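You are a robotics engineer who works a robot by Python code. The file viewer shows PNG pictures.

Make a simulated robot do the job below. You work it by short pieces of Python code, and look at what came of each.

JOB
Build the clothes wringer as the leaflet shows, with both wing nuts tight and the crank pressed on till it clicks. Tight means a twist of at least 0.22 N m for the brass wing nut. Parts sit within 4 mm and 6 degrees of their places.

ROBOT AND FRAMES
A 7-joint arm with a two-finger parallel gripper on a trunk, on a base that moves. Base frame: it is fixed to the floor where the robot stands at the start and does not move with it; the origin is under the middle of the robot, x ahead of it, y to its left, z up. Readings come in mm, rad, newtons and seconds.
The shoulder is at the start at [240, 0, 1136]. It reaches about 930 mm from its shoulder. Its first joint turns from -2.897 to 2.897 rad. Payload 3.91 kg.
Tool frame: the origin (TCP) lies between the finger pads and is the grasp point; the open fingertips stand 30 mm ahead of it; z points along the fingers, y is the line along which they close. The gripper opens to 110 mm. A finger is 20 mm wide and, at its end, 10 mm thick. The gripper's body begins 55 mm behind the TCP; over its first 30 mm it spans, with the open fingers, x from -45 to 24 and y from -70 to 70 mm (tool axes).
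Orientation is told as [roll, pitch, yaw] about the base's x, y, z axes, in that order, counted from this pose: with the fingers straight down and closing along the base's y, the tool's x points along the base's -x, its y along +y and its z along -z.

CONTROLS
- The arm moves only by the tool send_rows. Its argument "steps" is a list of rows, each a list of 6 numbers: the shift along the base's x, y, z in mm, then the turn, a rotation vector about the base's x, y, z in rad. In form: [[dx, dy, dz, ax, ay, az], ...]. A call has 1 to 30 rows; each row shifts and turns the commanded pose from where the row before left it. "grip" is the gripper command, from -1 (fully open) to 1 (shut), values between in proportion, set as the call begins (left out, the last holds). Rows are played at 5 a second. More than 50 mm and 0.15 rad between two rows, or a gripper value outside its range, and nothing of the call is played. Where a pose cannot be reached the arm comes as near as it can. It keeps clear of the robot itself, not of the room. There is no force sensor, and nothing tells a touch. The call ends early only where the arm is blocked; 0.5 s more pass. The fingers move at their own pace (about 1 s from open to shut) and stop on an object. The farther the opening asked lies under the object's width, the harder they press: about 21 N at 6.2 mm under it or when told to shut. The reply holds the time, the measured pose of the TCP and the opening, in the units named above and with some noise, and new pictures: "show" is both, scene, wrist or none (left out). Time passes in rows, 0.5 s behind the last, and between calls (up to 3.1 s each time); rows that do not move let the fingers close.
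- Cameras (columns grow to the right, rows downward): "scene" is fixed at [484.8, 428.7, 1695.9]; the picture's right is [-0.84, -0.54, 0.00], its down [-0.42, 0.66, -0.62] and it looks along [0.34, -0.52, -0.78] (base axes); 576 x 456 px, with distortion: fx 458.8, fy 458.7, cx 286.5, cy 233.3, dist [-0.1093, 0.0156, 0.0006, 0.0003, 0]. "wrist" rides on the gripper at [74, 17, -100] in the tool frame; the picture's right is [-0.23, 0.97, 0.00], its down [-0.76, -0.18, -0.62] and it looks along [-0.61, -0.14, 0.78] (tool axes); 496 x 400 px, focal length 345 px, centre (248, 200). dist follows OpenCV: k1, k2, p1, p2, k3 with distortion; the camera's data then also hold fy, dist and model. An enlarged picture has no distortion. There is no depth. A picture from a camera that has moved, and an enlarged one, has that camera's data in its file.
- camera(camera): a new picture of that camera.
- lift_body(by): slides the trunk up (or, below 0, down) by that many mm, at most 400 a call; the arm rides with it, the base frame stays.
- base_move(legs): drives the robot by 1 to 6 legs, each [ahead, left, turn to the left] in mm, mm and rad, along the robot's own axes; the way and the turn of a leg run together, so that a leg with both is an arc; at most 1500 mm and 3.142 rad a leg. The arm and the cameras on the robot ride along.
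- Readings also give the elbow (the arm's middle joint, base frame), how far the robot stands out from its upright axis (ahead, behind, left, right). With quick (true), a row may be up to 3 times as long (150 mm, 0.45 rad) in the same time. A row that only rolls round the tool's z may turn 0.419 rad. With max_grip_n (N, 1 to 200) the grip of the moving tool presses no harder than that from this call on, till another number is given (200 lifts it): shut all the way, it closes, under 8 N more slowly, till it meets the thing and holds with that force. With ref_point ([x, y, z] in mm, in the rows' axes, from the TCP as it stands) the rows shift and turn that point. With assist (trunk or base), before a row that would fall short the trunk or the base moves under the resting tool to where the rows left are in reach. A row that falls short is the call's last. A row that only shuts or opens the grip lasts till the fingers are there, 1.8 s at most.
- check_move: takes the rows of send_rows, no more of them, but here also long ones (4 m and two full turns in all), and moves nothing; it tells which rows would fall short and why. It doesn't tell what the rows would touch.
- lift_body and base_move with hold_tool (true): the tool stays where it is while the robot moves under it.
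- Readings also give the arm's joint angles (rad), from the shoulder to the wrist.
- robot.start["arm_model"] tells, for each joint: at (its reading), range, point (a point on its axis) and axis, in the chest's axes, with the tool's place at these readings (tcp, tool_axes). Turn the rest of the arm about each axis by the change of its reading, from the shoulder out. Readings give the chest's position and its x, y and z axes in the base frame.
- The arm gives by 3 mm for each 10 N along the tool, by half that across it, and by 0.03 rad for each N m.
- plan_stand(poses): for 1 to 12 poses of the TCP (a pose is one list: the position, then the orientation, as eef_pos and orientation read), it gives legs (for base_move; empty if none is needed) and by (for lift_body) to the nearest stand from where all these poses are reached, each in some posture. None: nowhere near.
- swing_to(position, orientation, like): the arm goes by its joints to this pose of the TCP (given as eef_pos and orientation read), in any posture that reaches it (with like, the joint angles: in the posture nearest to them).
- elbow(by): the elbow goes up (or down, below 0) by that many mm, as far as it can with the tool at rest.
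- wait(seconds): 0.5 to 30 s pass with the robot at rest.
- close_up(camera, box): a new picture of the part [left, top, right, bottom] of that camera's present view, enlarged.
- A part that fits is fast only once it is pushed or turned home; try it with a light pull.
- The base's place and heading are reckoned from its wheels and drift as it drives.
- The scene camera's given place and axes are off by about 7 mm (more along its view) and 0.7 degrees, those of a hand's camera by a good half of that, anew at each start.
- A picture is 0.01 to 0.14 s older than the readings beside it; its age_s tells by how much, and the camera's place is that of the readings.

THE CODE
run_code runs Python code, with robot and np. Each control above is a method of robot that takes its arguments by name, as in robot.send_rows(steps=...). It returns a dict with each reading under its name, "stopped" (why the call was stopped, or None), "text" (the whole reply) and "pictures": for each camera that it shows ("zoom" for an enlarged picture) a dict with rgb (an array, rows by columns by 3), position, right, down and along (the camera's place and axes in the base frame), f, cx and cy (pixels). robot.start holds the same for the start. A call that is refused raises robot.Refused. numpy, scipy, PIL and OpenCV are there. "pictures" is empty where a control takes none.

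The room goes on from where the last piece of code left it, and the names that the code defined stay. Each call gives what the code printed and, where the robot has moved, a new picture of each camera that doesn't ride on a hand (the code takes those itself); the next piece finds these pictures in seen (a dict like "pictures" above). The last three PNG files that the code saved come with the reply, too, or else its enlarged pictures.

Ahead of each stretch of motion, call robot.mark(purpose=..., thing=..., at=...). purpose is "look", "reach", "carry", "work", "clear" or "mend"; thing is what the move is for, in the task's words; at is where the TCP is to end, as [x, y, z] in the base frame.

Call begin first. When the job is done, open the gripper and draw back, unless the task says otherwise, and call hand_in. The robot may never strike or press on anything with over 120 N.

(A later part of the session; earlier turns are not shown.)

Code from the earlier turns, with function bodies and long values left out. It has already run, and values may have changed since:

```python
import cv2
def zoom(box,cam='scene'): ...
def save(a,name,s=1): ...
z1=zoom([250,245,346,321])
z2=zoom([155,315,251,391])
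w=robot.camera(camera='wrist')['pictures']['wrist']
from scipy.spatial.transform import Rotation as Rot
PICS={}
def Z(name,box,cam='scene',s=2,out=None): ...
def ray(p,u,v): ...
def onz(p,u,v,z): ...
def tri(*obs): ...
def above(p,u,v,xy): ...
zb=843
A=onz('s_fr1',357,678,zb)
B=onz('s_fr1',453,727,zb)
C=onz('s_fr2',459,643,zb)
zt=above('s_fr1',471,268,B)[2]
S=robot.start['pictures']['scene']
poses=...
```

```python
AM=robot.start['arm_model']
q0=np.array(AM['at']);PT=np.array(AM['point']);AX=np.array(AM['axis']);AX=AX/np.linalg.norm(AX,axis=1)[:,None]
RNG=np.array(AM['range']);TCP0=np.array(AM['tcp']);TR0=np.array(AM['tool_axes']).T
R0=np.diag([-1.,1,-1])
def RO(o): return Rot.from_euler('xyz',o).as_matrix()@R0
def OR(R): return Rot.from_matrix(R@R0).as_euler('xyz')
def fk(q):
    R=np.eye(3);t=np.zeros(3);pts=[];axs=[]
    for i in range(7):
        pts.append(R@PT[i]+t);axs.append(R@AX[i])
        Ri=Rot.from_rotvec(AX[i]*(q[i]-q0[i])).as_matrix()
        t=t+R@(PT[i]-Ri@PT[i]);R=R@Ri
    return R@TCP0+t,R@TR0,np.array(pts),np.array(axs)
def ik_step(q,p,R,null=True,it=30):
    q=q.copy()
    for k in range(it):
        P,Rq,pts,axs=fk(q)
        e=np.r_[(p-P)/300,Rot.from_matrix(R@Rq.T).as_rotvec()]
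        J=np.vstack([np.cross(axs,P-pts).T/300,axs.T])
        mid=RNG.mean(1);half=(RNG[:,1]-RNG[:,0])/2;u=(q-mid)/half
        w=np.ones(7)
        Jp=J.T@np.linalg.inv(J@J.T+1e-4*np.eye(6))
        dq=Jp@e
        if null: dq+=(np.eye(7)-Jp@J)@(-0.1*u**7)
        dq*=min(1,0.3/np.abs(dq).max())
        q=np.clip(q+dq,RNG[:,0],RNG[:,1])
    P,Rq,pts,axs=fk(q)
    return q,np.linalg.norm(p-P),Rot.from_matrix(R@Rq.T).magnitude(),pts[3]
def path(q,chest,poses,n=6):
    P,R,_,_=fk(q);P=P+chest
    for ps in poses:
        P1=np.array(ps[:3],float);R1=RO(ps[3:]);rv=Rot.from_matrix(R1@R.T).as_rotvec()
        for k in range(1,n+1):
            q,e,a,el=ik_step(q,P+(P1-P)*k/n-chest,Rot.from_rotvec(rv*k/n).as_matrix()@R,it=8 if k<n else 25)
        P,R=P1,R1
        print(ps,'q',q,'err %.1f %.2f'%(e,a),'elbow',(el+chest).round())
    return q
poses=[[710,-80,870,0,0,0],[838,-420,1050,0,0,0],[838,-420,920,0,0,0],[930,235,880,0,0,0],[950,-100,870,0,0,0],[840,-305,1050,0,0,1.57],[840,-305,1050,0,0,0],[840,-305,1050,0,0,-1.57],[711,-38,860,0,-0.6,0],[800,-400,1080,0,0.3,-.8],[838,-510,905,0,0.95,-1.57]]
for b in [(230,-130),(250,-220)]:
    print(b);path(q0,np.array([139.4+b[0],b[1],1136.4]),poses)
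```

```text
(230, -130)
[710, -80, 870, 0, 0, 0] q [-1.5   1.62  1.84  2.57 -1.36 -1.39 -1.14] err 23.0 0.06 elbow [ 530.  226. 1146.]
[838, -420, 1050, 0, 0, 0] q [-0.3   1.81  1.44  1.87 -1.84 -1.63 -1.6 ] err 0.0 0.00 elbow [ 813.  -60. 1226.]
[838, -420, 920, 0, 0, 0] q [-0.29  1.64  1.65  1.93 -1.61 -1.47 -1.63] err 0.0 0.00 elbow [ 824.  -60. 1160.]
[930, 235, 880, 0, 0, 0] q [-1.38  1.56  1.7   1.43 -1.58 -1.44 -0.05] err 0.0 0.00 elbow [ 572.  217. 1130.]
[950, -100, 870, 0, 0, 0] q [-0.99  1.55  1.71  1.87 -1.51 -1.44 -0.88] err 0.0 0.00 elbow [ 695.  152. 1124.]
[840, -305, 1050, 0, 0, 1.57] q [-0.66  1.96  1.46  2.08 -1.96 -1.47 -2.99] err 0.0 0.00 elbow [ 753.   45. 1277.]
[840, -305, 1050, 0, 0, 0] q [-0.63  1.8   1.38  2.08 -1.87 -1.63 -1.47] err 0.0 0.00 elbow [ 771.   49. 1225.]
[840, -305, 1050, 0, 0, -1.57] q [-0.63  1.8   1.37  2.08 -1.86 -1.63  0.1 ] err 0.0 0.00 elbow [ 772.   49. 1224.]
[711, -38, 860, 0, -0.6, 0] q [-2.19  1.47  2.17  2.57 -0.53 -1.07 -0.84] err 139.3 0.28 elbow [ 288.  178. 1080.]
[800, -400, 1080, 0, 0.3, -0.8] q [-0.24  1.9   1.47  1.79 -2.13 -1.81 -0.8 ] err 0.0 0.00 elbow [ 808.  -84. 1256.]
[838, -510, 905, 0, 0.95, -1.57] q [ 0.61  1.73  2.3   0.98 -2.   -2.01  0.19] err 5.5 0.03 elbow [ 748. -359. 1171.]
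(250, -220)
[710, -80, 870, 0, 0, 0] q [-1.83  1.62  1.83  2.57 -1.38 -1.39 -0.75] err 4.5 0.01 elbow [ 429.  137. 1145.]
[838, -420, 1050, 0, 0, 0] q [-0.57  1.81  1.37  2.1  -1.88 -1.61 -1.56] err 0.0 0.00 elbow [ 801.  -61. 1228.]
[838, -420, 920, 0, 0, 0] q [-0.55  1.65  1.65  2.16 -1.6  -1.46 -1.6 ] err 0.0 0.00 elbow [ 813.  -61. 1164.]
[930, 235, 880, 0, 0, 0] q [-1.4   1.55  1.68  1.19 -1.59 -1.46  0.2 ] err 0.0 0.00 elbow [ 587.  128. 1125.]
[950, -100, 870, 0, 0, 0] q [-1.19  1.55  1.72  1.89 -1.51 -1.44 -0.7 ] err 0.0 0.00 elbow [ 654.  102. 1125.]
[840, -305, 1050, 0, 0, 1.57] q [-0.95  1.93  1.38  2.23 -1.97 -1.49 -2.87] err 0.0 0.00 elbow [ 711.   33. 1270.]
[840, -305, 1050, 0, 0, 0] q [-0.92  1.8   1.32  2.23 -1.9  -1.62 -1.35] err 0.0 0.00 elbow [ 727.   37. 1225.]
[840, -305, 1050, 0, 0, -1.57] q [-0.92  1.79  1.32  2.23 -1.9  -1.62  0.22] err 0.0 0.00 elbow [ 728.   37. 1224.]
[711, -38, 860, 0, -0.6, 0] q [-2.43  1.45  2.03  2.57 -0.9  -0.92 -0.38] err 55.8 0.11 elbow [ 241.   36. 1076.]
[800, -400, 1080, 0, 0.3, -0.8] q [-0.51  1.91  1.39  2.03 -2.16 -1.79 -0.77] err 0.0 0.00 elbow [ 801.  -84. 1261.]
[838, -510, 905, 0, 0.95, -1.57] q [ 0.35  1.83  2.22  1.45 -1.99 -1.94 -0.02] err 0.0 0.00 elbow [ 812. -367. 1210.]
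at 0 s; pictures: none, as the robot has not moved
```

```python
w['s']=2;PICS['W0']=w
print('feet',onz('W0',600,158,0),onz('W0',218,257,0),'basket',onz('W0',420,240,0))
print('counter',onz('S0',400,210,0),onz('S0',560,288,0))
poses=[[710,-80,870,0,0,0],[838,-420,1050,0,0,0],[930,235,880,0,0,0],[930,235,950,0,0,0],[711,-38,860,0,-0.6,0],[800,-400,1080,0,0.3,-.8],[838,-510,905,0,0.9,-1.57],[838,-470,905,0,0.9,-1.57]]
for b in [(190,-200),(200,-240)]:
    print(b);path(q0,np.array([139.4+b[0],b[1],1136.4]),poses)
```

```text
feet [872.67 308.16   0.  ] [ 896.62 -479.55    0.  ] basket [954.39 -66.41   0.  ]
counter [  819.84 -1134.46    -0.  ] [   13.35 -1105.14     0.  ]
(190, -200)
[710, -80, 870, 0, 0, 0] q [-1.61  1.61  1.8   2.45 -1.42 -1.39 -0.84] err 0.0 0.00 elbow [ 449.  161. 1143.]
[838, -420, 1050, 0, 0, 0] q [-0.48  1.81  1.43  1.89 -1.84 -1.63 -1.43] err 0.0 0.00 elbow [ 755.  -69. 1226.]
[930, 235, 880, 0, 0, 0] q [-1.22  1.52  1.65  1.   -1.57 -1.48  0.21] err 0.0 0.00 elbow [ 587.  125. 1117.]
[930, 235, 950, 0, 0, 0] q [-1.22  1.62  1.61  1.02 -1.63 -1.57  0.21] err 0.0 0.00 elbow [ 585.  126. 1154.]
[711, -38, 860, 0, -0.6, 0] q [-2.15  1.36  1.97  2.57 -0.8  -1.05 -0.59] err 24.7 0.05 elbow [ 265.  109. 1046.]
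[800, -400, 1080, 0, 0.3, -0.8] q [-0.42  1.92  1.48  1.81 -2.11 -1.82 -0.63] err 0.0 0.00 elbow [ 751.  -94. 1263.]
[838, -510, 905, 0, 0.9, -1.57] q [ 0.38  1.78  2.22  1.21 -1.9  -1.96  0.17] err 0.0 0.00 elbow [ 750. -358. 1191.]
[838, -470, 905, 0, 0.9, -1.57] q [ 0.27  1.82  2.21  1.37 -1.89 -1.92  0.13] err 0.0 0.00 elbow [ 763. -322. 1205.]
(200, -240)
[710, -80, 870, 0, 0, 0] q [-1.73  1.61  1.79  2.42 -1.43 -1.4  -0.7 ] err 0.0 0.00 elbow [ 417.  121. 1142.]
[838, -420, 1050, 0, 0, 0] q [-0.6   1.81  1.41  1.98 -1.85 -1.62 -1.41] err 0.0 0.00 elbow [ 746.  -71. 1227.]
[930, 235, 880, 0, 0, 0] q [-1.2   1.52  1.63  0.85 -1.57 -1.49  0.34] err 0.0 0.00 elbow [ 604.   81. 1115.]
[930, 235, 950, 0, 0, 0] q [-1.2   1.61  1.59  0.87 -1.62 -1.58  0.34] err 0.0 0.00 elbow [ 602.   83. 1150.]
[711, -38, 860, 0, -0.6, 0] q [-2.25  1.35  1.93  2.55 -0.93 -1.   -0.41] err 0.0 0.00 elbow [ 245.   52. 1047.]
[800, -400, 1080, 0, 0.3, -0.8] q [-0.55  1.92  1.45  1.91 -2.12 -1.81 -0.61] err 0.0 0.00 elbow [ 745.  -95. 1265.]
[838, -510, 905, 0, 0.9, -1.57] q [ 0.27  1.83  2.2   1.4  -1.9  -1.92  0.09] err 0.0 0.00 elbow [ 773. -361. 1207.]
[838, -470, 905, 0, 0.9, -1.57] q [ 0.16  1.85  2.19  1.53 -1.87 -1.89  0.07] err 0.0 0.00 elbow [ 781. -325. 1218.]
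at 0 s; pictures: none, as the robot has not moved
```

```python
robot.mark(purpose='reach',thing='brass bearing block',at=[651,-29,1183])
r=robot.base_move(legs=[[185,-235,0]])
print(r['text'])
LOG=[]
def snap(name,box=None,s=2,cam='wrist',out=True):
    r=robot.camera(camera=cam) if box is None else robot.close_up(camera=cam,box=box)
    p=r['pictures'][cam if box is None else 'zoom']; p['s']=s; p['cam']=cam
    p['tcp']=r.get('eef_pos'); p['ori']=r.get('orientation'); p['width']=r.get('width')
    PICS[name]=p
    if out: save(p['rgb'],name+'.png',s)
    return p
p=snap('w1'); print({a:b for a,b in p.items() if a!='rgb'})
```

```text
t: 3.2
eef_pos: [649.8, -26.5, 1182.9]
orientation: [0.0, 0.001, -0.002]
width: 110.0
joint angles: [-1.923, 1.869, 0.937, 2.176, -2.203, -1.873, -0.452]
elbow: [335.6, 91.4, 1263.3]
trunk travel left (down, up): [-650.0, 33.0]
robot x, y, heading: [186.1, -228.5, -0.001]
stands out: [514.0, 340.0, 404.0, 340.0]
chest position: [323.4, -231.3, 1135.6]
chest axes: [[1.0, -0.0012, 0.0004], [0.0012, 1.0, -0.0006], [-0.0004, 0.0006, 1.0]]
{'position': array([ 576.5,   -8.9, 1282.4]), 'right': array([ 0.23,  0.97, -0.  ]), 'down': array([ 0.76, -0.18,  0.62]), 'along': array([ 0.61, -0.14, -0.78]), 'f': 344.9, 'cx': 248.0, 'cy': 200.0, 'age_s': 0.097, 's': 2, 'cam': 'wrist', 'tcp': None, 'ori': None, 'width': None}
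at 3 s; pictures: scene, w1.png
```

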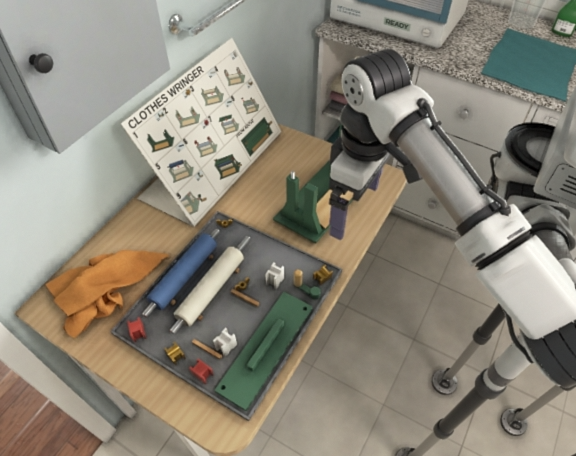

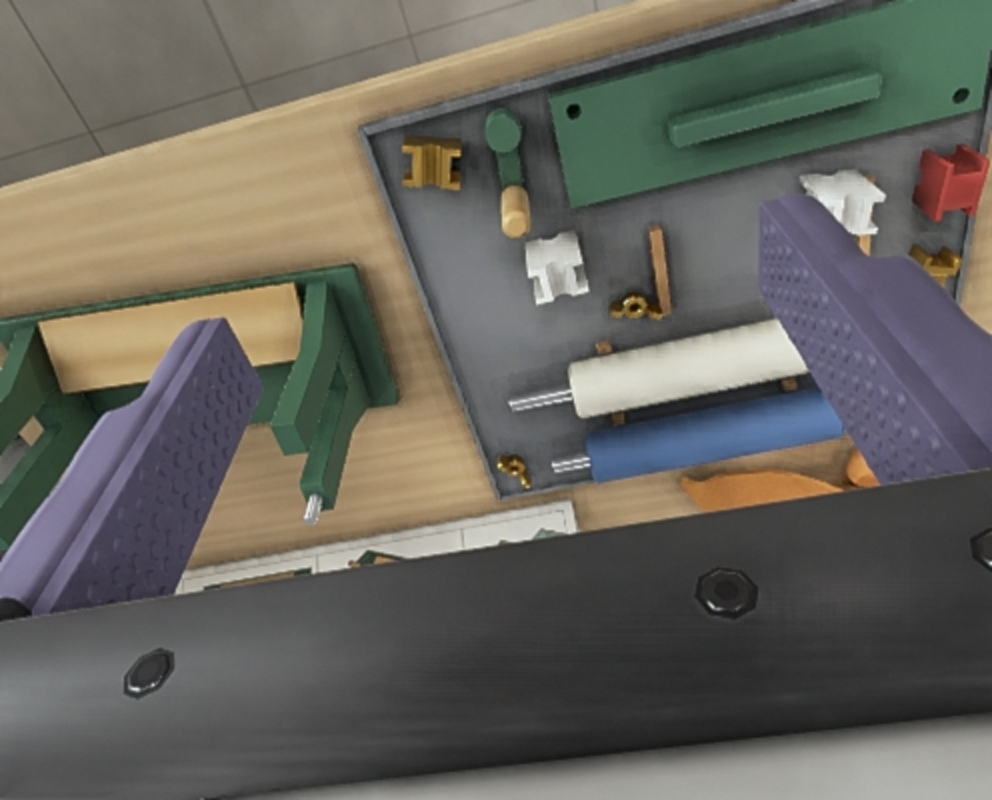

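```python
np.set_printoptions(precision=4)
for i in range(4):
    r=robot.camera(camera='wrist'); p=r['pictures']['wrist']; print(list(r.keys()),p['position'],p['right'],p['along'],p['down'])
print(r['text'])
print(PICS['W0']['position'],PICS['w0']['position'],robot.start['pictures']['wrist']['position'])
np.set_printoptions(precision=2)
snap('w1a',[170,30,320,150]);snap('w1b',[110,120,290,265]);snap('sG',[320,160,416,250],cam='scene')
```

```text
['stopped', 'text', 'taken', 'pictures'] [ 576.5   -8.9 1282.4] [ 0.2267  0.9739 -0.0006] [ 0.6076 -0.1419 -0.7814] [ 0.7612 -0.1767  0.624 ]
['stopped', 'text', 'taken', 'pictures'] [ 576.5   -8.9 1282.4] [ 0.2267  0.9739 -0.0006] [ 0.6076 -0.1419 -0.7814] [ 0.7612 -0.1767  0.624 ]
['stopped', 'text', 'taken', 'pictures'] [ 576.5   -8.9 1282.4] [ 0.2267  0.9739 -0.0006] [ 0.6076 -0.1419 -0.7814] [ 0.7612 -0.1767  0.624 ]
['stopped', 'text', 'taken', 'pictures'] [ 576.5   -8.9 1282.4] [ 0.2267  0.9739 -0.0006] [ 0.6076 -0.1419 -0.7814] [ 0.7612 -0.1767  0.624 ]
taken
[ 393.6  222.4 1284.5] [ 393.6  222.4 1284.5] [ 393.6  222.4 1284.5]
at 3 s; pictures: w1a.png, w1b.png, sG.png
```

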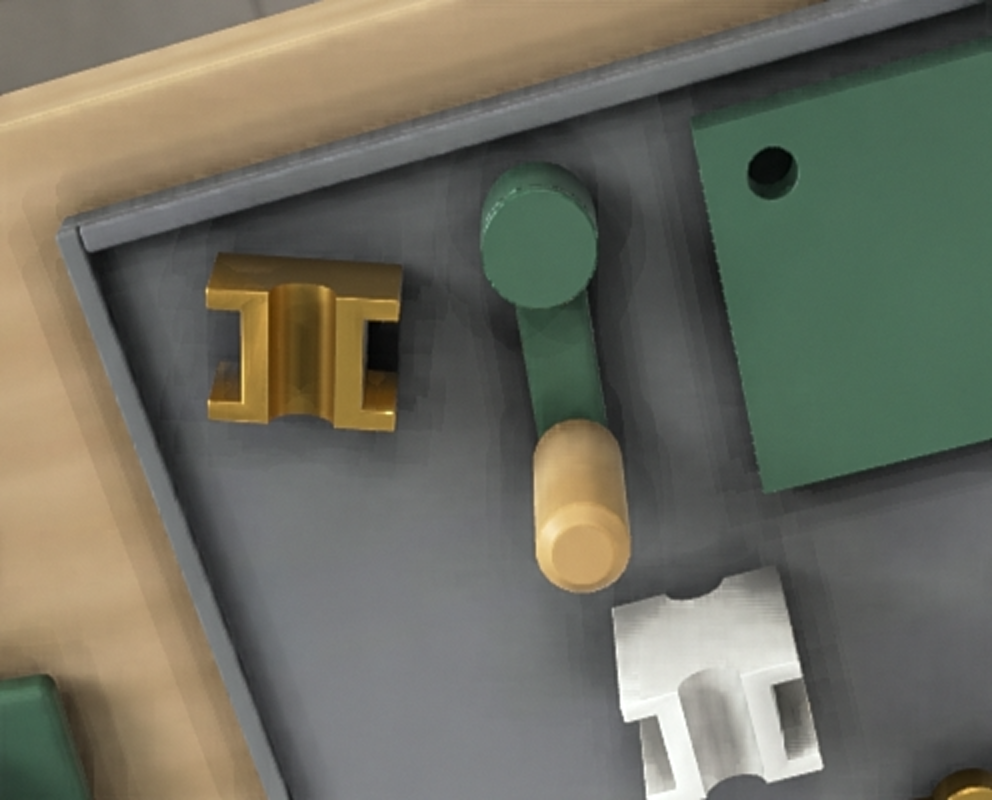

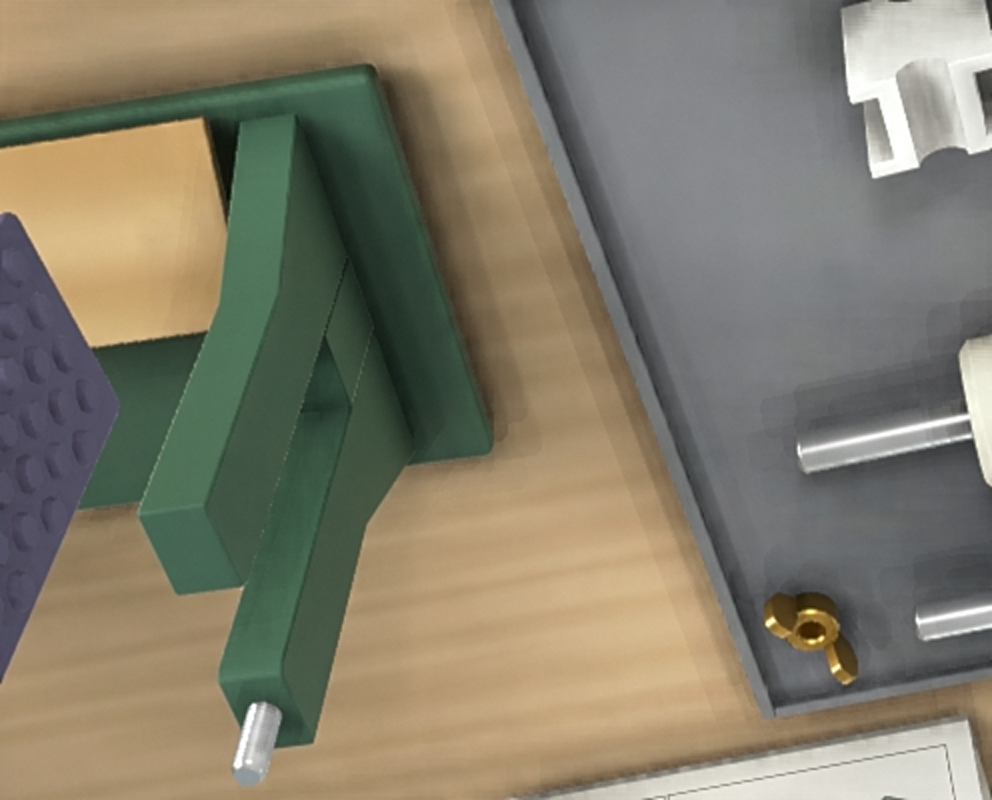

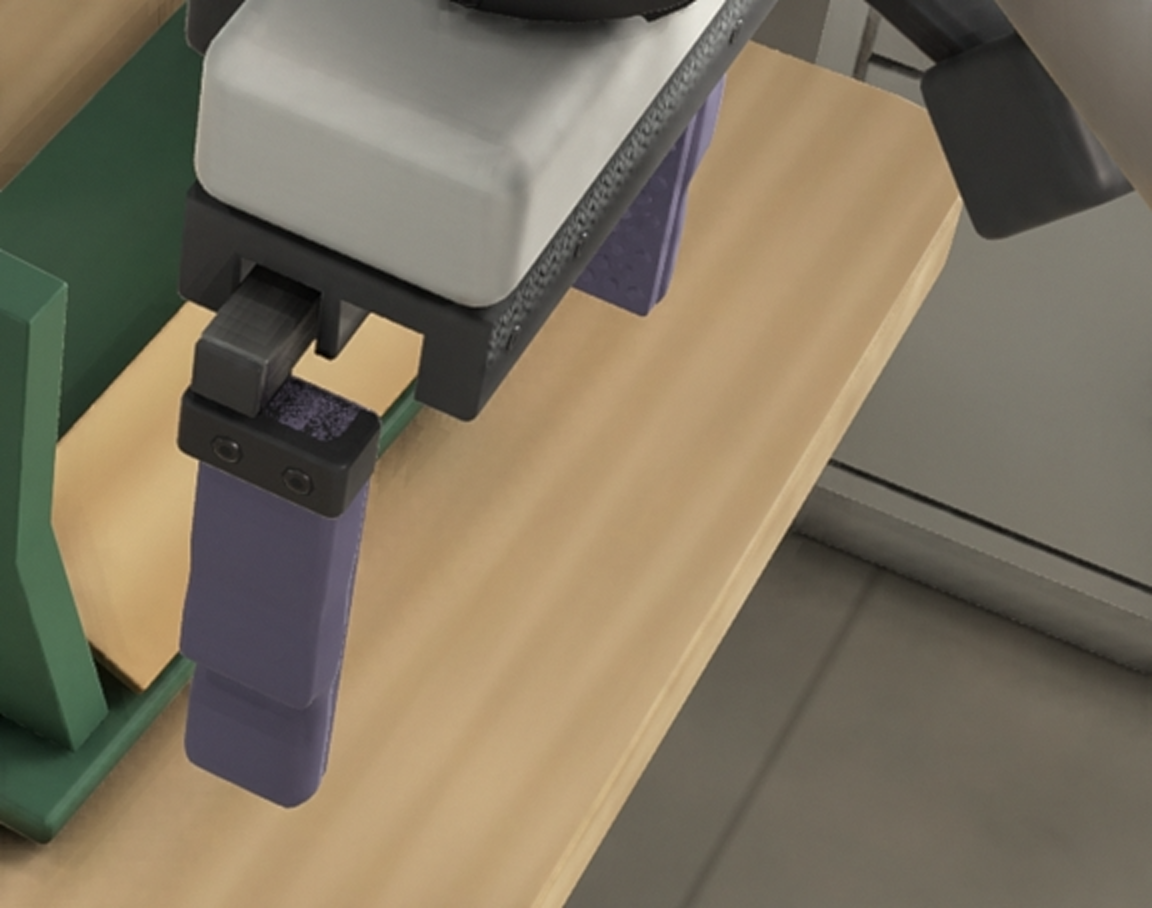

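```python
lib=r'''
import numpy as np, cv2
from PIL import Image
from scipy.spatial.transform import Rotation as Rot
from scipy.optimize import least_squares
def RV(v): return Rot.from_rotvec(v).as_matrix()
def camR(p): 
    M=np.array([p['right'],p['down'],p['along']],float).T
    U,_,Vt=np.linalg.svd(M); return U@Vt
'''
exec(lib)
r0=robot.start
Rt0=RO(r0['orientation']); w0=r0['pictures']['wrist']
print(Rt0.T@(w0['position']-np.array(r0['eef_pos'])),'\n',(Rt0.T@camR(w0)).T.round(4).tolist())
Rt1=RO([0,0.001,-0.002]); w1=PICS['w1']
print(Rt1.T@(w1['position']-np.array([649.8,-26.5,1182.9])),'\n',(Rt1.T@camR(w1)).T.round(4).tolist())
P,Rq,_,_=fk(np.array([-1.923, 1.869, 0.937, 2.176, -2.203, -1.873, -0.452])); print(P+np.array([323.4,-231.3,1135.6]),OR(Rq).round(4).tolist())
for nm,a,b in [('hole1',('sA',659,757),('w1a',773,172)),('handle',('sA',576,322),('w1a',583,553)),('pc',('sA',406,556),('w1a',764,492)),('stud',('s_fr1',332,77),('w1b',248,775)),('post',('s_fr1',586,323),('w1b',207,508)),('nut',('sC',299,211),('w1b',811,630))]:
    print(nm,tri(a,b))
print([onz('w1a',*q,852) for q in [(207,288),(401,300),(396,431),(208,420)]])
```

```text
[  72.2    16.5  -101.63] 
 [[-0.2273, 0.9738, 0.0006], [-0.7614, -0.1773, -0.6236], [-0.6072, -0.1422, 0.7818]]
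[ 73.43  17.45 -99.43] 
 [[-0.2247, 0.9744, 0.0004], [-0.7609, -0.1752, -0.6247], [-0.6087, -0.1407, 0.7808]]
[ 649.69  -25.85 1183.64] [-0.0008, -0.0006, 0.0008]
hole1 (array([708.2 ,   8.65, 845.78]), array([0.09, 0.09]))
handle (array([755.12, -37.96, 886.37]), array([0.29, 0.29]))
pc (array([769.02,  -2.75, 844.08]), array([0.28, 0.28]))
stud (array([ 870.26, -196.93,  991.96]), array([0.27, 0.27]))
post (array([ 807.45, -184.31,  973.28]), array([0.37, 0.37]))
nut (array([996.56, -89.96, 842.59]), array([0.99, 0.99]))
[array([702.86, -97.76, 852.  ]), array([713.21, -63.07, 852.  ]), array([737.39, -70.5 , 852.  ]), array([ 727.03, -105.38,  852.  ])]
at 3 s; pictures: none, as the robot has not moved
```

```python
CMD=np.array([649.8,-26.3,1183.2,0,0.0,-0.001])
STOPS=[]
def gw(width): return float(np.clip(1-2*width/110.,-1,1))
def plan(wps,v=48,w=0.14,rad=40,acc=22,vend=None,start=None):
    pts=[np.array(CMD if start is None else start,float)]+[np.array(p,float) for p in wps]
    vs=list(v) if np.ndim(v) else [v]*(len(pts)-1)
    Wt=48/w
    def dist(a,b): return max(np.linalg.norm(b[:3]-a[:3]),Wt*np.linalg.norm(b[3:]-a[3:]),1e-9)
    rads=list(rad) if np.ndim(rad) else [rad]*(len(pts)-2)
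    D=[pts[0]];V=[vs[0]]
    def line(a,b,vv):
        n=max(1,int(dist(a,b)/0.5))
        for k in range(1,n+1): D.append(a+(b-a)*k/n);V.append(vv)
    cur=pts[0]
    for i in range(1,len(pts)):
        if i<len(pts)-1:
            l0=dist(pts[i-1],pts[i]);l1=dist(pts[i],pts[i+1]);ra=min(rads[i-1],l0*(0.95 if i==1 else 0.5));rb=min(rads[i-1],l1*(0.95 if i==len(pts)-2 else 0.5))
            a=pts[i]+(pts[i-1]-pts[i])*ra/l0;b=pts[i]+(pts[i+1]-pts[i])*rb/l1
            line(cur,a,vs[i-1]);n=max(2,int((ra+rb)/0.5))
            for k in range(1,n+1):
                t=k/n;D.append((1-t)**2*a+2*t*(1-t)*pts[i]+t*t*b);V.append(vs[i-1]*(1-t)+vs[i]*t)
            cur=b
        else: line(cur,pts[i],vs[i-1])
    D=np.array(D);V=np.array(V,float);ds=np.array([dist(D[i],D[i+1]) for i in range(len(D)-1)])
    V[0]=min(V[0],3);V[-1]=min(V[-1],2)
    for i in range(len(ds)): V[i+1]=min(V[i+1],np.sqrt(V[i]**2+2*acc*ds[i]))
    for i in range(len(ds)-1,-1,-1): V[i]=min(V[i],np.sqrt(V[i+1]**2+2*acc*0.7*ds[i]))
    T=np.r_[0,np.cumsum(ds/((V[1:]+V[:-1])/2))];n=max(1,int(np.ceil(T[-1])))
    ts=np.linspace(0,T[-1],n+1)
    return np.array([np.interp(ts,T,D[:,j]) for j in range(6)]).T
def rows_of(Q):
    return [list(map(float,np.r_[Q[i+1,:3]-Q[i,:3],Rot.from_matrix(RO(Q[i+1,3:])@RO(Q[i,3:]).T).as_rotvec()])) for i in range(len(Q)-1)]
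LAST=None
def record(r):
    global LAST
    LAST=r
    p=robot.camera(camera='wrist')['pictures']['wrist']
    ch=np.array(r['chest axes']).T;P,Rq,_,_=fk(np.array(r['joint angles']))
    st=dict(t=r['t'],cmd=CMD.copy(),pos=np.array(r['eef_pos']),ori=np.array(r['orientation']),width=r['width'],cpos=np.array(p['position']),cR=camR(p),fkp=ch@P+np.array(r['chest position']),fkR=ch@Rq,q=np.array(r['joint angles']))
    STOPS.append(st)
    e=Rot.from_matrix(RO(st['ori'])@RO(CMD[3:]).T).as_rotvec()
    print('#%d t%.1f'%(len(STOPS)-1,r['t']),'pos',st['pos'],'err',st['pos']-CMD[:3],'rot err mrad',(e*1000).round(0),'fk err',st['fkp']-CMD[:3],'cam err',st['cpos']-RO(CMD[3:])@np.array([74,17,-100])-CMD[:3],'w',r['width'],'q',st['q'],'stopped',r['stopped'])
    return st
def play(Q,grip=None,**kw):
    global CMD
    rows=rows_of(Q)
    for i in range(0,len(rows),30):
        a=dict(steps=rows[i:i+30],**kw)
        if grip is not None: a['grip']=grip
        r=robot.send_rows(**a); CMD=Q[min(i+30,len(rows))].copy()
        if r['stopped'] or 'short' in r['text']:
            print(r['text']); record(r); raise RuntimeError('stopped')
    record(r); return r
def go(wps,width=None,grip=None,kw={},**k):
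    Q=plan(wps,**k)
    if width is not None: grip=gw(width)
    print(len(Q)-1,'rows')
    return play(Q,grip,**kw)
def chk(wps,**k):
    rows=rows_of(plan(wps,**k)); print(len(rows),robot.check_move(steps=rows[:30])['text'])
def jaw(width=None,grip=None,**kw):
    r=robot.send_rows(steps=[[0]*6],grip=gw(width) if grip is None else grip,**kw); record(r); return r
def snap(name,box=None,s=2,cam='wrist',out=True):
    r=robot.camera(camera=cam) if box is None else robot.close_up(camera=cam,box=[int(round(b)) for b in box])
    p=r['pictures'][cam if box is None else 'zoom']; p['s']=s; p['cam']=cam; p['stop']=len(STOPS)-1
    PICS[name]=p
    if out: save(p['rgb'],name+'.png',s)
    return p
record(r if 'eef_pos' in r else dict(zip(['t','eef_pos','orientation','width','joint angles','chest position','chest axes','stopped'],[3.2,[649.8,-26.5,1182.9],[0,.001,-.002],110,[-1.923,1.869,0.937,2.176,-2.203,-1.873,-0.452],[323.4,-231.3,1135.6],[[1.0,-0.0012,0.0004],[0.0012,1.0,-0.0006],[-0.0004,0.0006,1.0]],None])))
for k in ('w1','w1a','w1b','sG'): PICS[k]['stop']=0
d2=np.pi/180
tgt=[718,-83,975,0,0.12,-107.2*d2]
chk([tgt])
robot.mark(purpose='reach',thing='brass bearing block',at=tgt[:3])
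r=go([tgt],width=44)
print(r['text'])
snap('w2');snap('sG2',[270,170,400,290],cam='scene')
```

```text
#0 t3.2 pos [ 649.8  -26.5 1182.9] err [ 0.  -0.2 -0.3] rot err mrad [ 0.  1. -1.] fk err [0.12 0.08 0.44] cam err [ 0.68  0.33 -0.8 ] w 110 q [-1.92  1.87  0.94  2.18 -2.2  -1.87 -0.45] stopped None
16 every row is in reach
16 rows
#1 t6.7 pos [718.3 -83.3 975. ] err [ 0.3 -0.3  0. ] rot err mrad [-5.  1. -0.] fk err [ 0.76 -0.73 -0.55] cam err [ 1.08 -0.22  0.76] w 44.4 q [-1.64  1.65  1.44  2.43 -1.62 -1.65  1.08] stopped None
t: 6.7
eef_pos: [718.3, -83.3, 975.0]
orientation: [0.001, 0.115, -1.871]
width: 44.4
joint angles: [-1.637, 1.649, 1.443, 2.429, -1.618, -1.648, 1.077]
elbow: [436.7, 130.1, 1162.4]
joints allow a turn about the tool's z of: [1.92, -4.014]
trunk travel left (down, up): [-650.0, 33.0]
robot x, y, heading: [186.4, -228.9, -0.001]
stands out: [593.0, 340.0, 430.0, 340.0]
chest position: [324.4, -232.0, 1131.7]
chest axes: [[1.0, -0.0013, 0.0], [0.0013, 1.0, 0.0], [0.0, 0.0, 1.0]]
at 7 s; pictures: scene, w2.png, sG2.png
```

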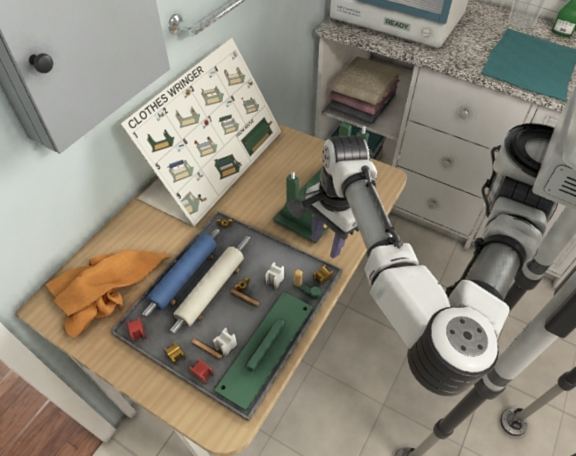

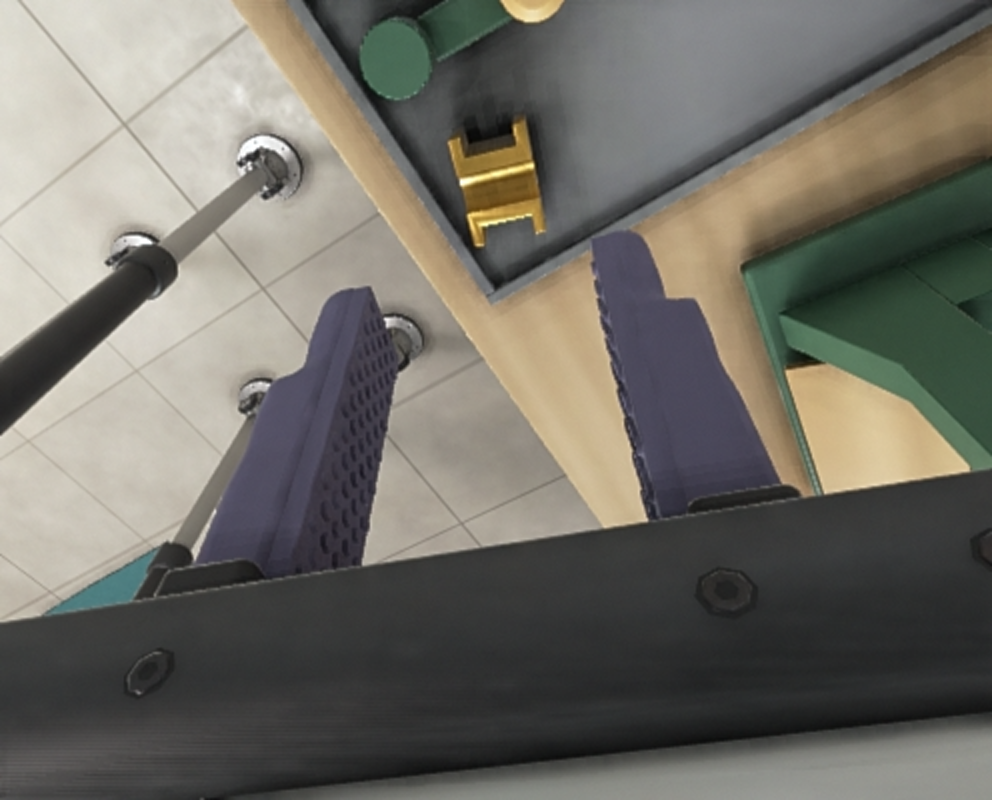

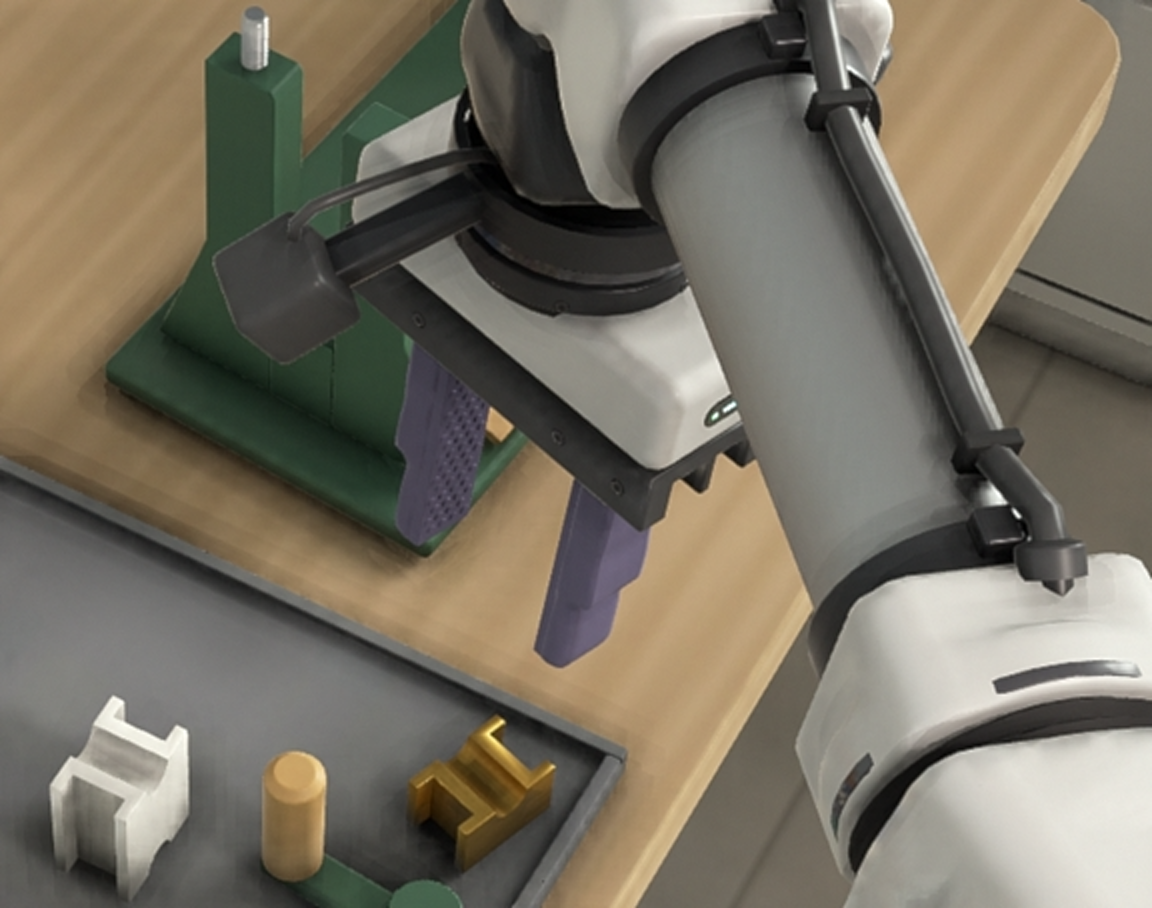

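```python
snap('w2a',[165,0,335,160]);snap('w2b',[350,60,496,240]);snap('w2c',[140,100,350,220])
```

```text
at 7 s; pictures: w2a.png, w2b.png, w2c.png
```

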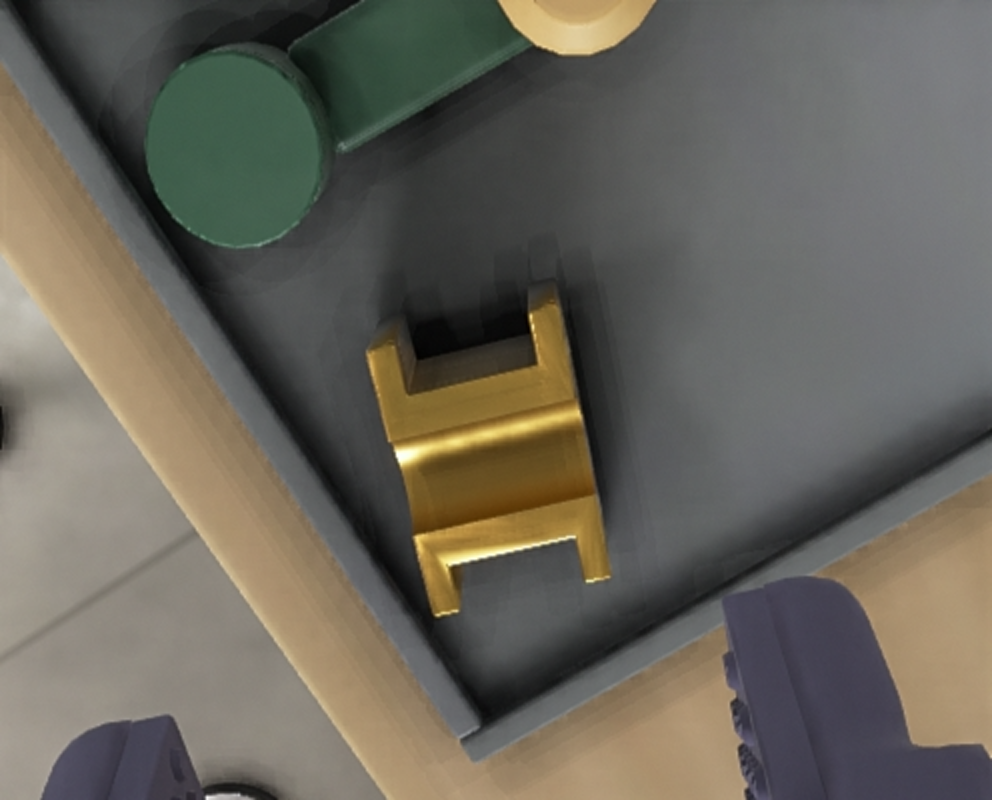

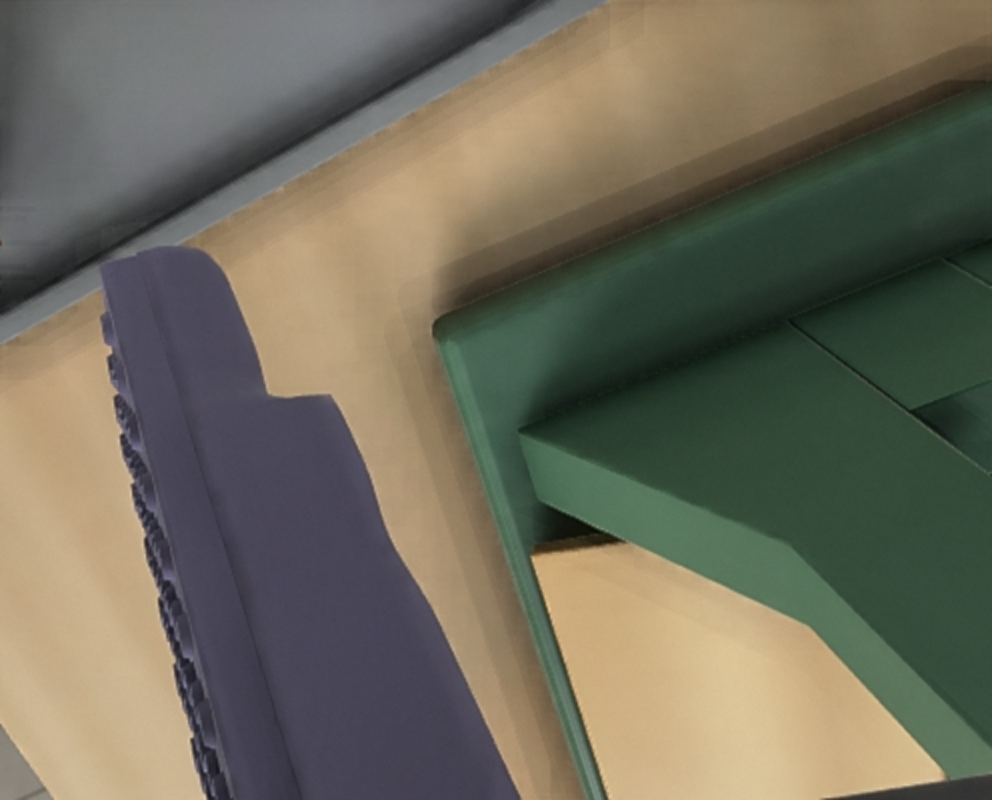

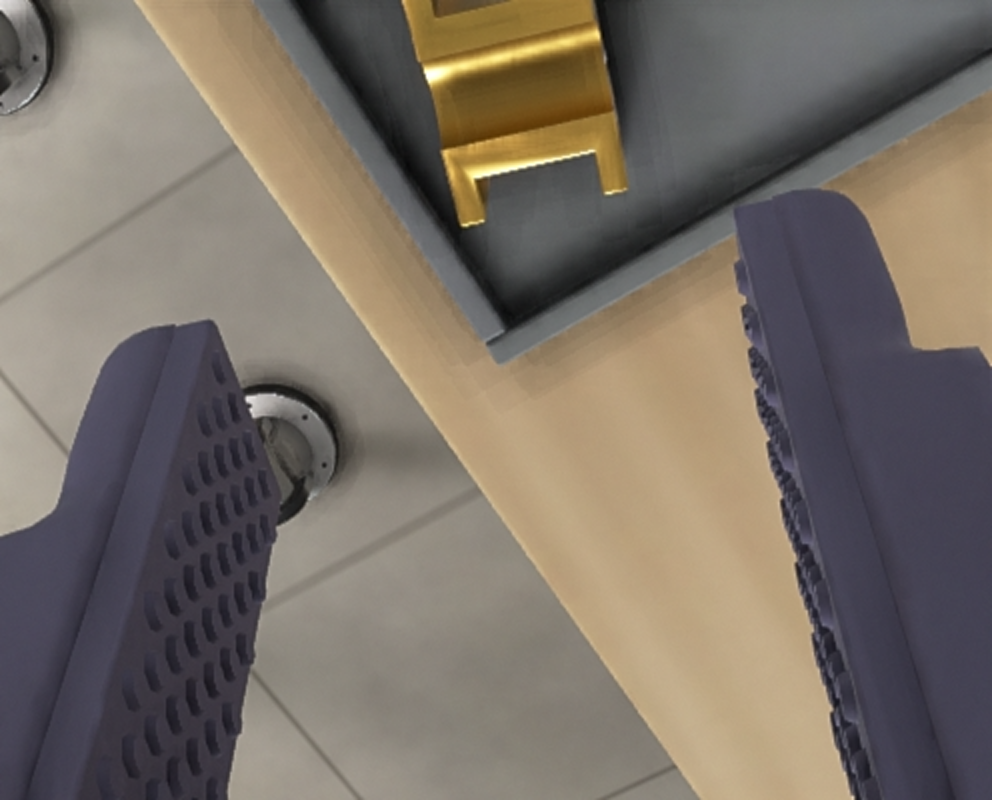

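```python
CM0=np.array([74.,17,-100])
# nominal mount axes from the camera data
def mount_R():
    Rs=[RO(s['ori']).T@s['cR'] for s in STOPS]+[RO(robot.start['orientation']).T@camR(robot.start['pictures']['wrist'])]
    return Rot.from_matrix(Rs).mean().as_matrix()
MR0=mount_R(); print(MR0.T.round(4).tolist())
SP0=np.array(robot.start['pictures']['scene']['position'],float);SR0=camR(robot.start['pictures']['scene'])
def stop_pose(i):
    if i==-1: return np.array([465.75,205.6,1183.1]),RO([0,0.0005,0])
    s=STOPS[i]
    R=Rot.from_matrix([RO(s['ori']),s['cR']@MR0.T,s['fkR']]).mean(weights=[1,1,.5]).as_matrix()
    P=(s['pos']+0.5*s['fkp']+0.5*(s['cpos']-R@CM0))/2
    return P,R
for k in ('sA','sB','sC','sD','sE','s_fr1','s_fr2','S0'): PICS[k]['cam']='scene'
for k in ('w0','W0'): PICS[k]['cam']='wrist';PICS[k]['stop']=-1
CAL=dict(s=np.zeros(6),w=np.zeros(6),st={},f=np.array([10.,0,30]))
def campose(p,cal=None):
    cal=cal or CAL
    if p['cam']=='scene': return SP0+cal['s'][:3],SR0@RV(cal['s'][3:]/1000)
    P,R=toolpose(p['stop'],cal)
    return P+R@(CM0+cal['w'][:3]),R@MR0@RV(cal['w'][3:]/1000)
_sp={}
def toolpose(i,cal=None):
    cal=cal or CAL
    if i not in _sp: _sp[i]=stop_pose(i)
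    P,R=_sp[i];d=cal['st'].get(i)
    if d is not None: P=P+d[:3];R=RV(d[3:]/1000)@R
    return P,R
def proj_(p,C,R,X):
    x=(np.atleast_2d(X)-C)@R; x=x[:,:2]/x[:,2:3]
    if 'dist' in p:
        k1,k2,p1,p2,k3=p['dist'];r2=(x**2).sum(1,keepdims=True);a,b=x[:,:1],x[:,1:]
        x=x*(1+k1*r2+k2*r2**2)+np.hstack([2*p1*a*b+p2*(r2+2*a*a),p1*(r2+2*b*b)+2*p2*a*b])
    return (x*[p['f'],p.get('fy',p['f'])]+[p['cx'],p['cy']])*p.get('s',1)
def proj(p,X):
    if isinstance(p,str): p=PICS[p]
    return proj_(p,*campose(p),X)
def ray(p,u,v):
    if isinstance(p,str): p=PICS[p]
    s=p.get('s',1);x=(u/s-p['cx'])/p['f']; y=(v/s-p['cy'])/p.get('fy',p['f'])
    if 'dist' in p: x,y=cv2.undistortPoints(np.array([[[x,y]]],float),np.eye(3),np.array(p['dist']))[0,0]
    C,R=campose(p);d=R@[x,y,1];return C,d/np.linalg.norm(d)
OBS={
'trayc':[('w1a',56,237),('w2a',476,763),('sA',1101,288)],
'hub':[('w1a',539,251),('w2a',236,149),('sA',782,545),('w0',84,334)],
'footo':[('s_fr1',640,830),('w1b',295,115),('w2b',519,431)],
'footi':[('s_fr1',678,785),('w1b',241,121),('w2b',538,500)],
'seamF':[('s_fr1',453,727),('w1b',347,258),('w2b',790,322)],
'seamR':[('s_fr1',357,678),('w1b',372,328),('w2b',944,259)],
'slotF':[('s_fr1',457,610),('w1b',327,335),('w2b',913,411)],
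'slotR':[('s_fr1',358,558),('w1b',351,404)],
'kneeo':[('s_fr1',570,606),('w1b',278,292),('w2b',790,543)],
'kneei':[('s_fr1',611,555),('w1b',220,303),('w2b',808,625)],
'board':[('s_fr1',722,757),('w1b',204,118),('w2b',532,553)],
'studL':[('s_fr1',332,77),('w1b',248,775)],
'LF_fo':[('s_fr1',586,323),('w1b',207,508)],
'LF_fi':[('s_fr1',631,273),('w1b',139,514)],
'hole1':[('sA',659,757),('w1a',773,172),('w0',200,301)],
'hole2':[('sB',813,853),('w0',847,281),('w1',961,96)],
'handle':[('sA',576,322),('w1a',583,553),('w0',106,488)],
'pc1':[('sA',406,556),('w1a',764,492),('w0',232,426)],
'pc2':[('sA',746,733),('w1a',692,128),('w0',160,282)],
'nutA':[('sC',299,211),('w1b',811,630)],
'b1_mm':[('w1a',207,288),('w2a',437,617)],
'b1_mp':[('w1a',401,300),('w2a',366,350)],
'b1_pp':[('w1a',396,431),('w2a',557,299)],
'b1_pm':[('w1a',208,420),('w2a',610,578)],
}
FOBS=[('w2c',211,320,-1),('w2c',735,208,1),('w1',222,318,-1),('w1',761,203,1)]
XYZ={}
def BA(show=True):
    names=list(OBS);stops=sorted({PICS[o[0]]['stop'] for n in names for o in OBS[n] if PICS[o[0]]['cam']=='wrist'})
    X0=np.array([XYZ[n] if n in XYZ else tri(*OBS[n])[0] for n in names])
    x0=np.r_[CAL['s'],CAL['w'],CAL['f'],np.concatenate([CAL['st'].get(i,np.zeros(6)) for i in stops]),X0.ravel()]
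    by={}
    for j,n in enumerate(names):
        for o in OBS[n]: by.setdefault(o[0],[]).append((j,o[1],o[2]))
    by={k:np.array(v,float) for k,v in by.items()}
    def unpack(x):
        return dict(s=x[:6],w=x[6:12],f=x[12:15],st={i:x[15+6*k:21+6*k] for k,i in enumerate(stops)}),x[15+6*len(stops):].reshape(-1,3)
    def res(x,rep=False):
        c,X=unpack(x);out=[c['s']/[5,5,8,10,10,10],c['w']/[3,3,3,6,6,6],(c['f']-[9,0,29.5])/[1.5,1,1]]
        for i in stops: out.append(c['st'][i]/([4,4,1,1,1,4] if i==-1 else [.4,.4,.4,.8,.8,.8]))
        for k,a in by.items():
            e=proj_(PICS[k],*campose(PICS[k],c),X[a[:,0].astype(int)])-a[:,1:]
            if rep:
                for j,ee in zip(a[:,0],e):
                    if np.linalg.norm(ee)>3.5: print('  big',k,names[int(j)],ee)
            out.append(e.ravel()/1.6)
        for k,u,v,sg in FOBS:
            p=PICS[k];wd=STOPS[p['stop']]['width']
            e=proj_(p,CM0+c['w'][:3],MR0@RV(c['w'][3:]/1000),np.array([c['f'][0],sg*(wd/2+c['f'][1]),c['f'][2]]))[0]-[u,v]
            if rep: print('  finger',k,e)
            out.append(e/2.)
        return np.concatenate(out)
    s=least_squares(res,x0,loss='soft_l1',f_scale=1.5)
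    c,X=unpack(s.x);CAL.update(c);XYZ.update(dict(zip(names,X)))
    cov=np.sqrt(np.diag(np.linalg.inv(s.jac.T@s.jac)))
    res(s.x,True);print('cost',s.cost,len(s.fun));print('scene',c['s'],'+-',cov[:6]);print('wrist',c['w'],'+-',cov[6:12],'f',c['f'])
    if show:
        for i in stops: print(i,c['st'][i])
        for n,x,e in zip(names,X,cov[15+6*len(stops):].reshape(-1,3)): print(n,x,e)
BA()
```

```text
[[-0.227, 0.9739, 0.0008], [-0.7612, -0.1769, -0.6239], [-0.6075, -0.1423, 0.7815]]
  big w0 hub [-0.48  3.78]
  finger w2c [-0.33 -0.12]
  finger w2c [-0.19  0.59]
  finger w1 [ 1.2  -0.93]
  finger w1 [ 0.51 -0.23]
cost 22.81385903816399 169
scene [-0.02  6.62  1.79 -0.95  1.84  7.97] +- [2.8  3.5  3.09 3.   3.23 3.15]
wrist [-1.87  0.7   2.68  4.79  5.07  1.45] +- [1.08 0.39 1.38 2.71 2.54 2.72] f [ 9.73  0.9  29.28]
-1 [-0.6  -0.9   0.6  -0.3  -0.03  3.92]
0 [ 0.01 -0.04 -0.17  0.16  0.06 -0.27]
1 [-0.    0.01  0.07 -0.01 -0.08  0.18]
trayc [ 691.68 -123.41  831.88] [0.51 0.66 1.76]
hub [710.87 -33.18 846.25] [0.47 0.55 1.67]
footo [ 786.8  -180.97  833.74] [0.69 1.09 2.15]
footi [ 785.61 -195.49  833.72] [0.73 1.15 2.16]
seamF [ 831.81 -183.29  834.6 ] [0.9  1.31 2.39]
seamR [ 856.22 -185.3   833.26] [1.05 1.42 2.53]
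slotF [ 831.6  -182.19  872.59] [0.9  1.23 2.08]
slotR [ 856.54 -185.49  869.74] [1.12 1.34 2.33]
kneeo [ 806.47 -182.31  889.3 ] [0.78 1.1  1.88]
kneei [ 805.41 -196.73  890.28] [0.79 1.11 1.84]
board [ 780.67 -203.12  837.61] [0.72 1.14 2.11]
studL [ 868.89 -193.79  989.67] [1.35 1.25 1.98]
LF_fo [ 806.11 -180.91  970.99] [1.17 1.22 2.18]
LF_fi [ 805.51 -196.56  970.2 ] [1.2  1.27 2.09]
hole1 [709.24  11.74 838.82] [0.64 0.61 1.98]
hole2 [753.84 242.39 837.69] [1.21 1.11 2.31]
handle [756.34 -35.6  879.66] [0.67 0.65 1.95]
pc1 [770.19   0.34 838.27] [0.71 0.7  2.04]
pc2 [698.95  -1.41 836.89] [0.63 0.61 1.99]
nutA [997.27 -87.44 838.46] [1.44 1.39 2.49]
b1_mm [702.45 -95.07 849.66] [0.47 0.63 1.76]
b1_mp [712.78 -60.4  849.58] [0.46 0.58 1.75]
b1_pp [736.88 -67.39 849.54] [0.46 0.62 1.84]
b1_pm [ 725.98 -101.88  851.02] [0.47 0.66 1.8 ]
at 7 s; pictures: none, as the robot has not moved
```

```python
def tip(P,ori):
    return np.r_[np.array(P,float)-30*RO(ori)[:,2],ori]
g=tip([719.5,-81.2,838],[0,0.12,-107*d2])
robot.mark(purpose='reach',thing='brass bearing block',at=list(g[:3]))
go([g],v=35)
snap('w3');snap('s3',[285,235,361,305],cam='scene')
```

```text
5 rows
#2 t8.1 pos [719.7 -87.5 867.2] err [ 1.25 -2.87 -0.58] rot err mrad [-6.  2. -1.] fk err [ 0.49 -1.99 -1.29] cam err [ 2.51 -2.8  -0.22] w 44.4 q [-1.62  1.53  1.77  2.42 -1.29 -1.53  1.04] stopped None
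at 8 s; pictures: scene, w3.png, s3.png
```

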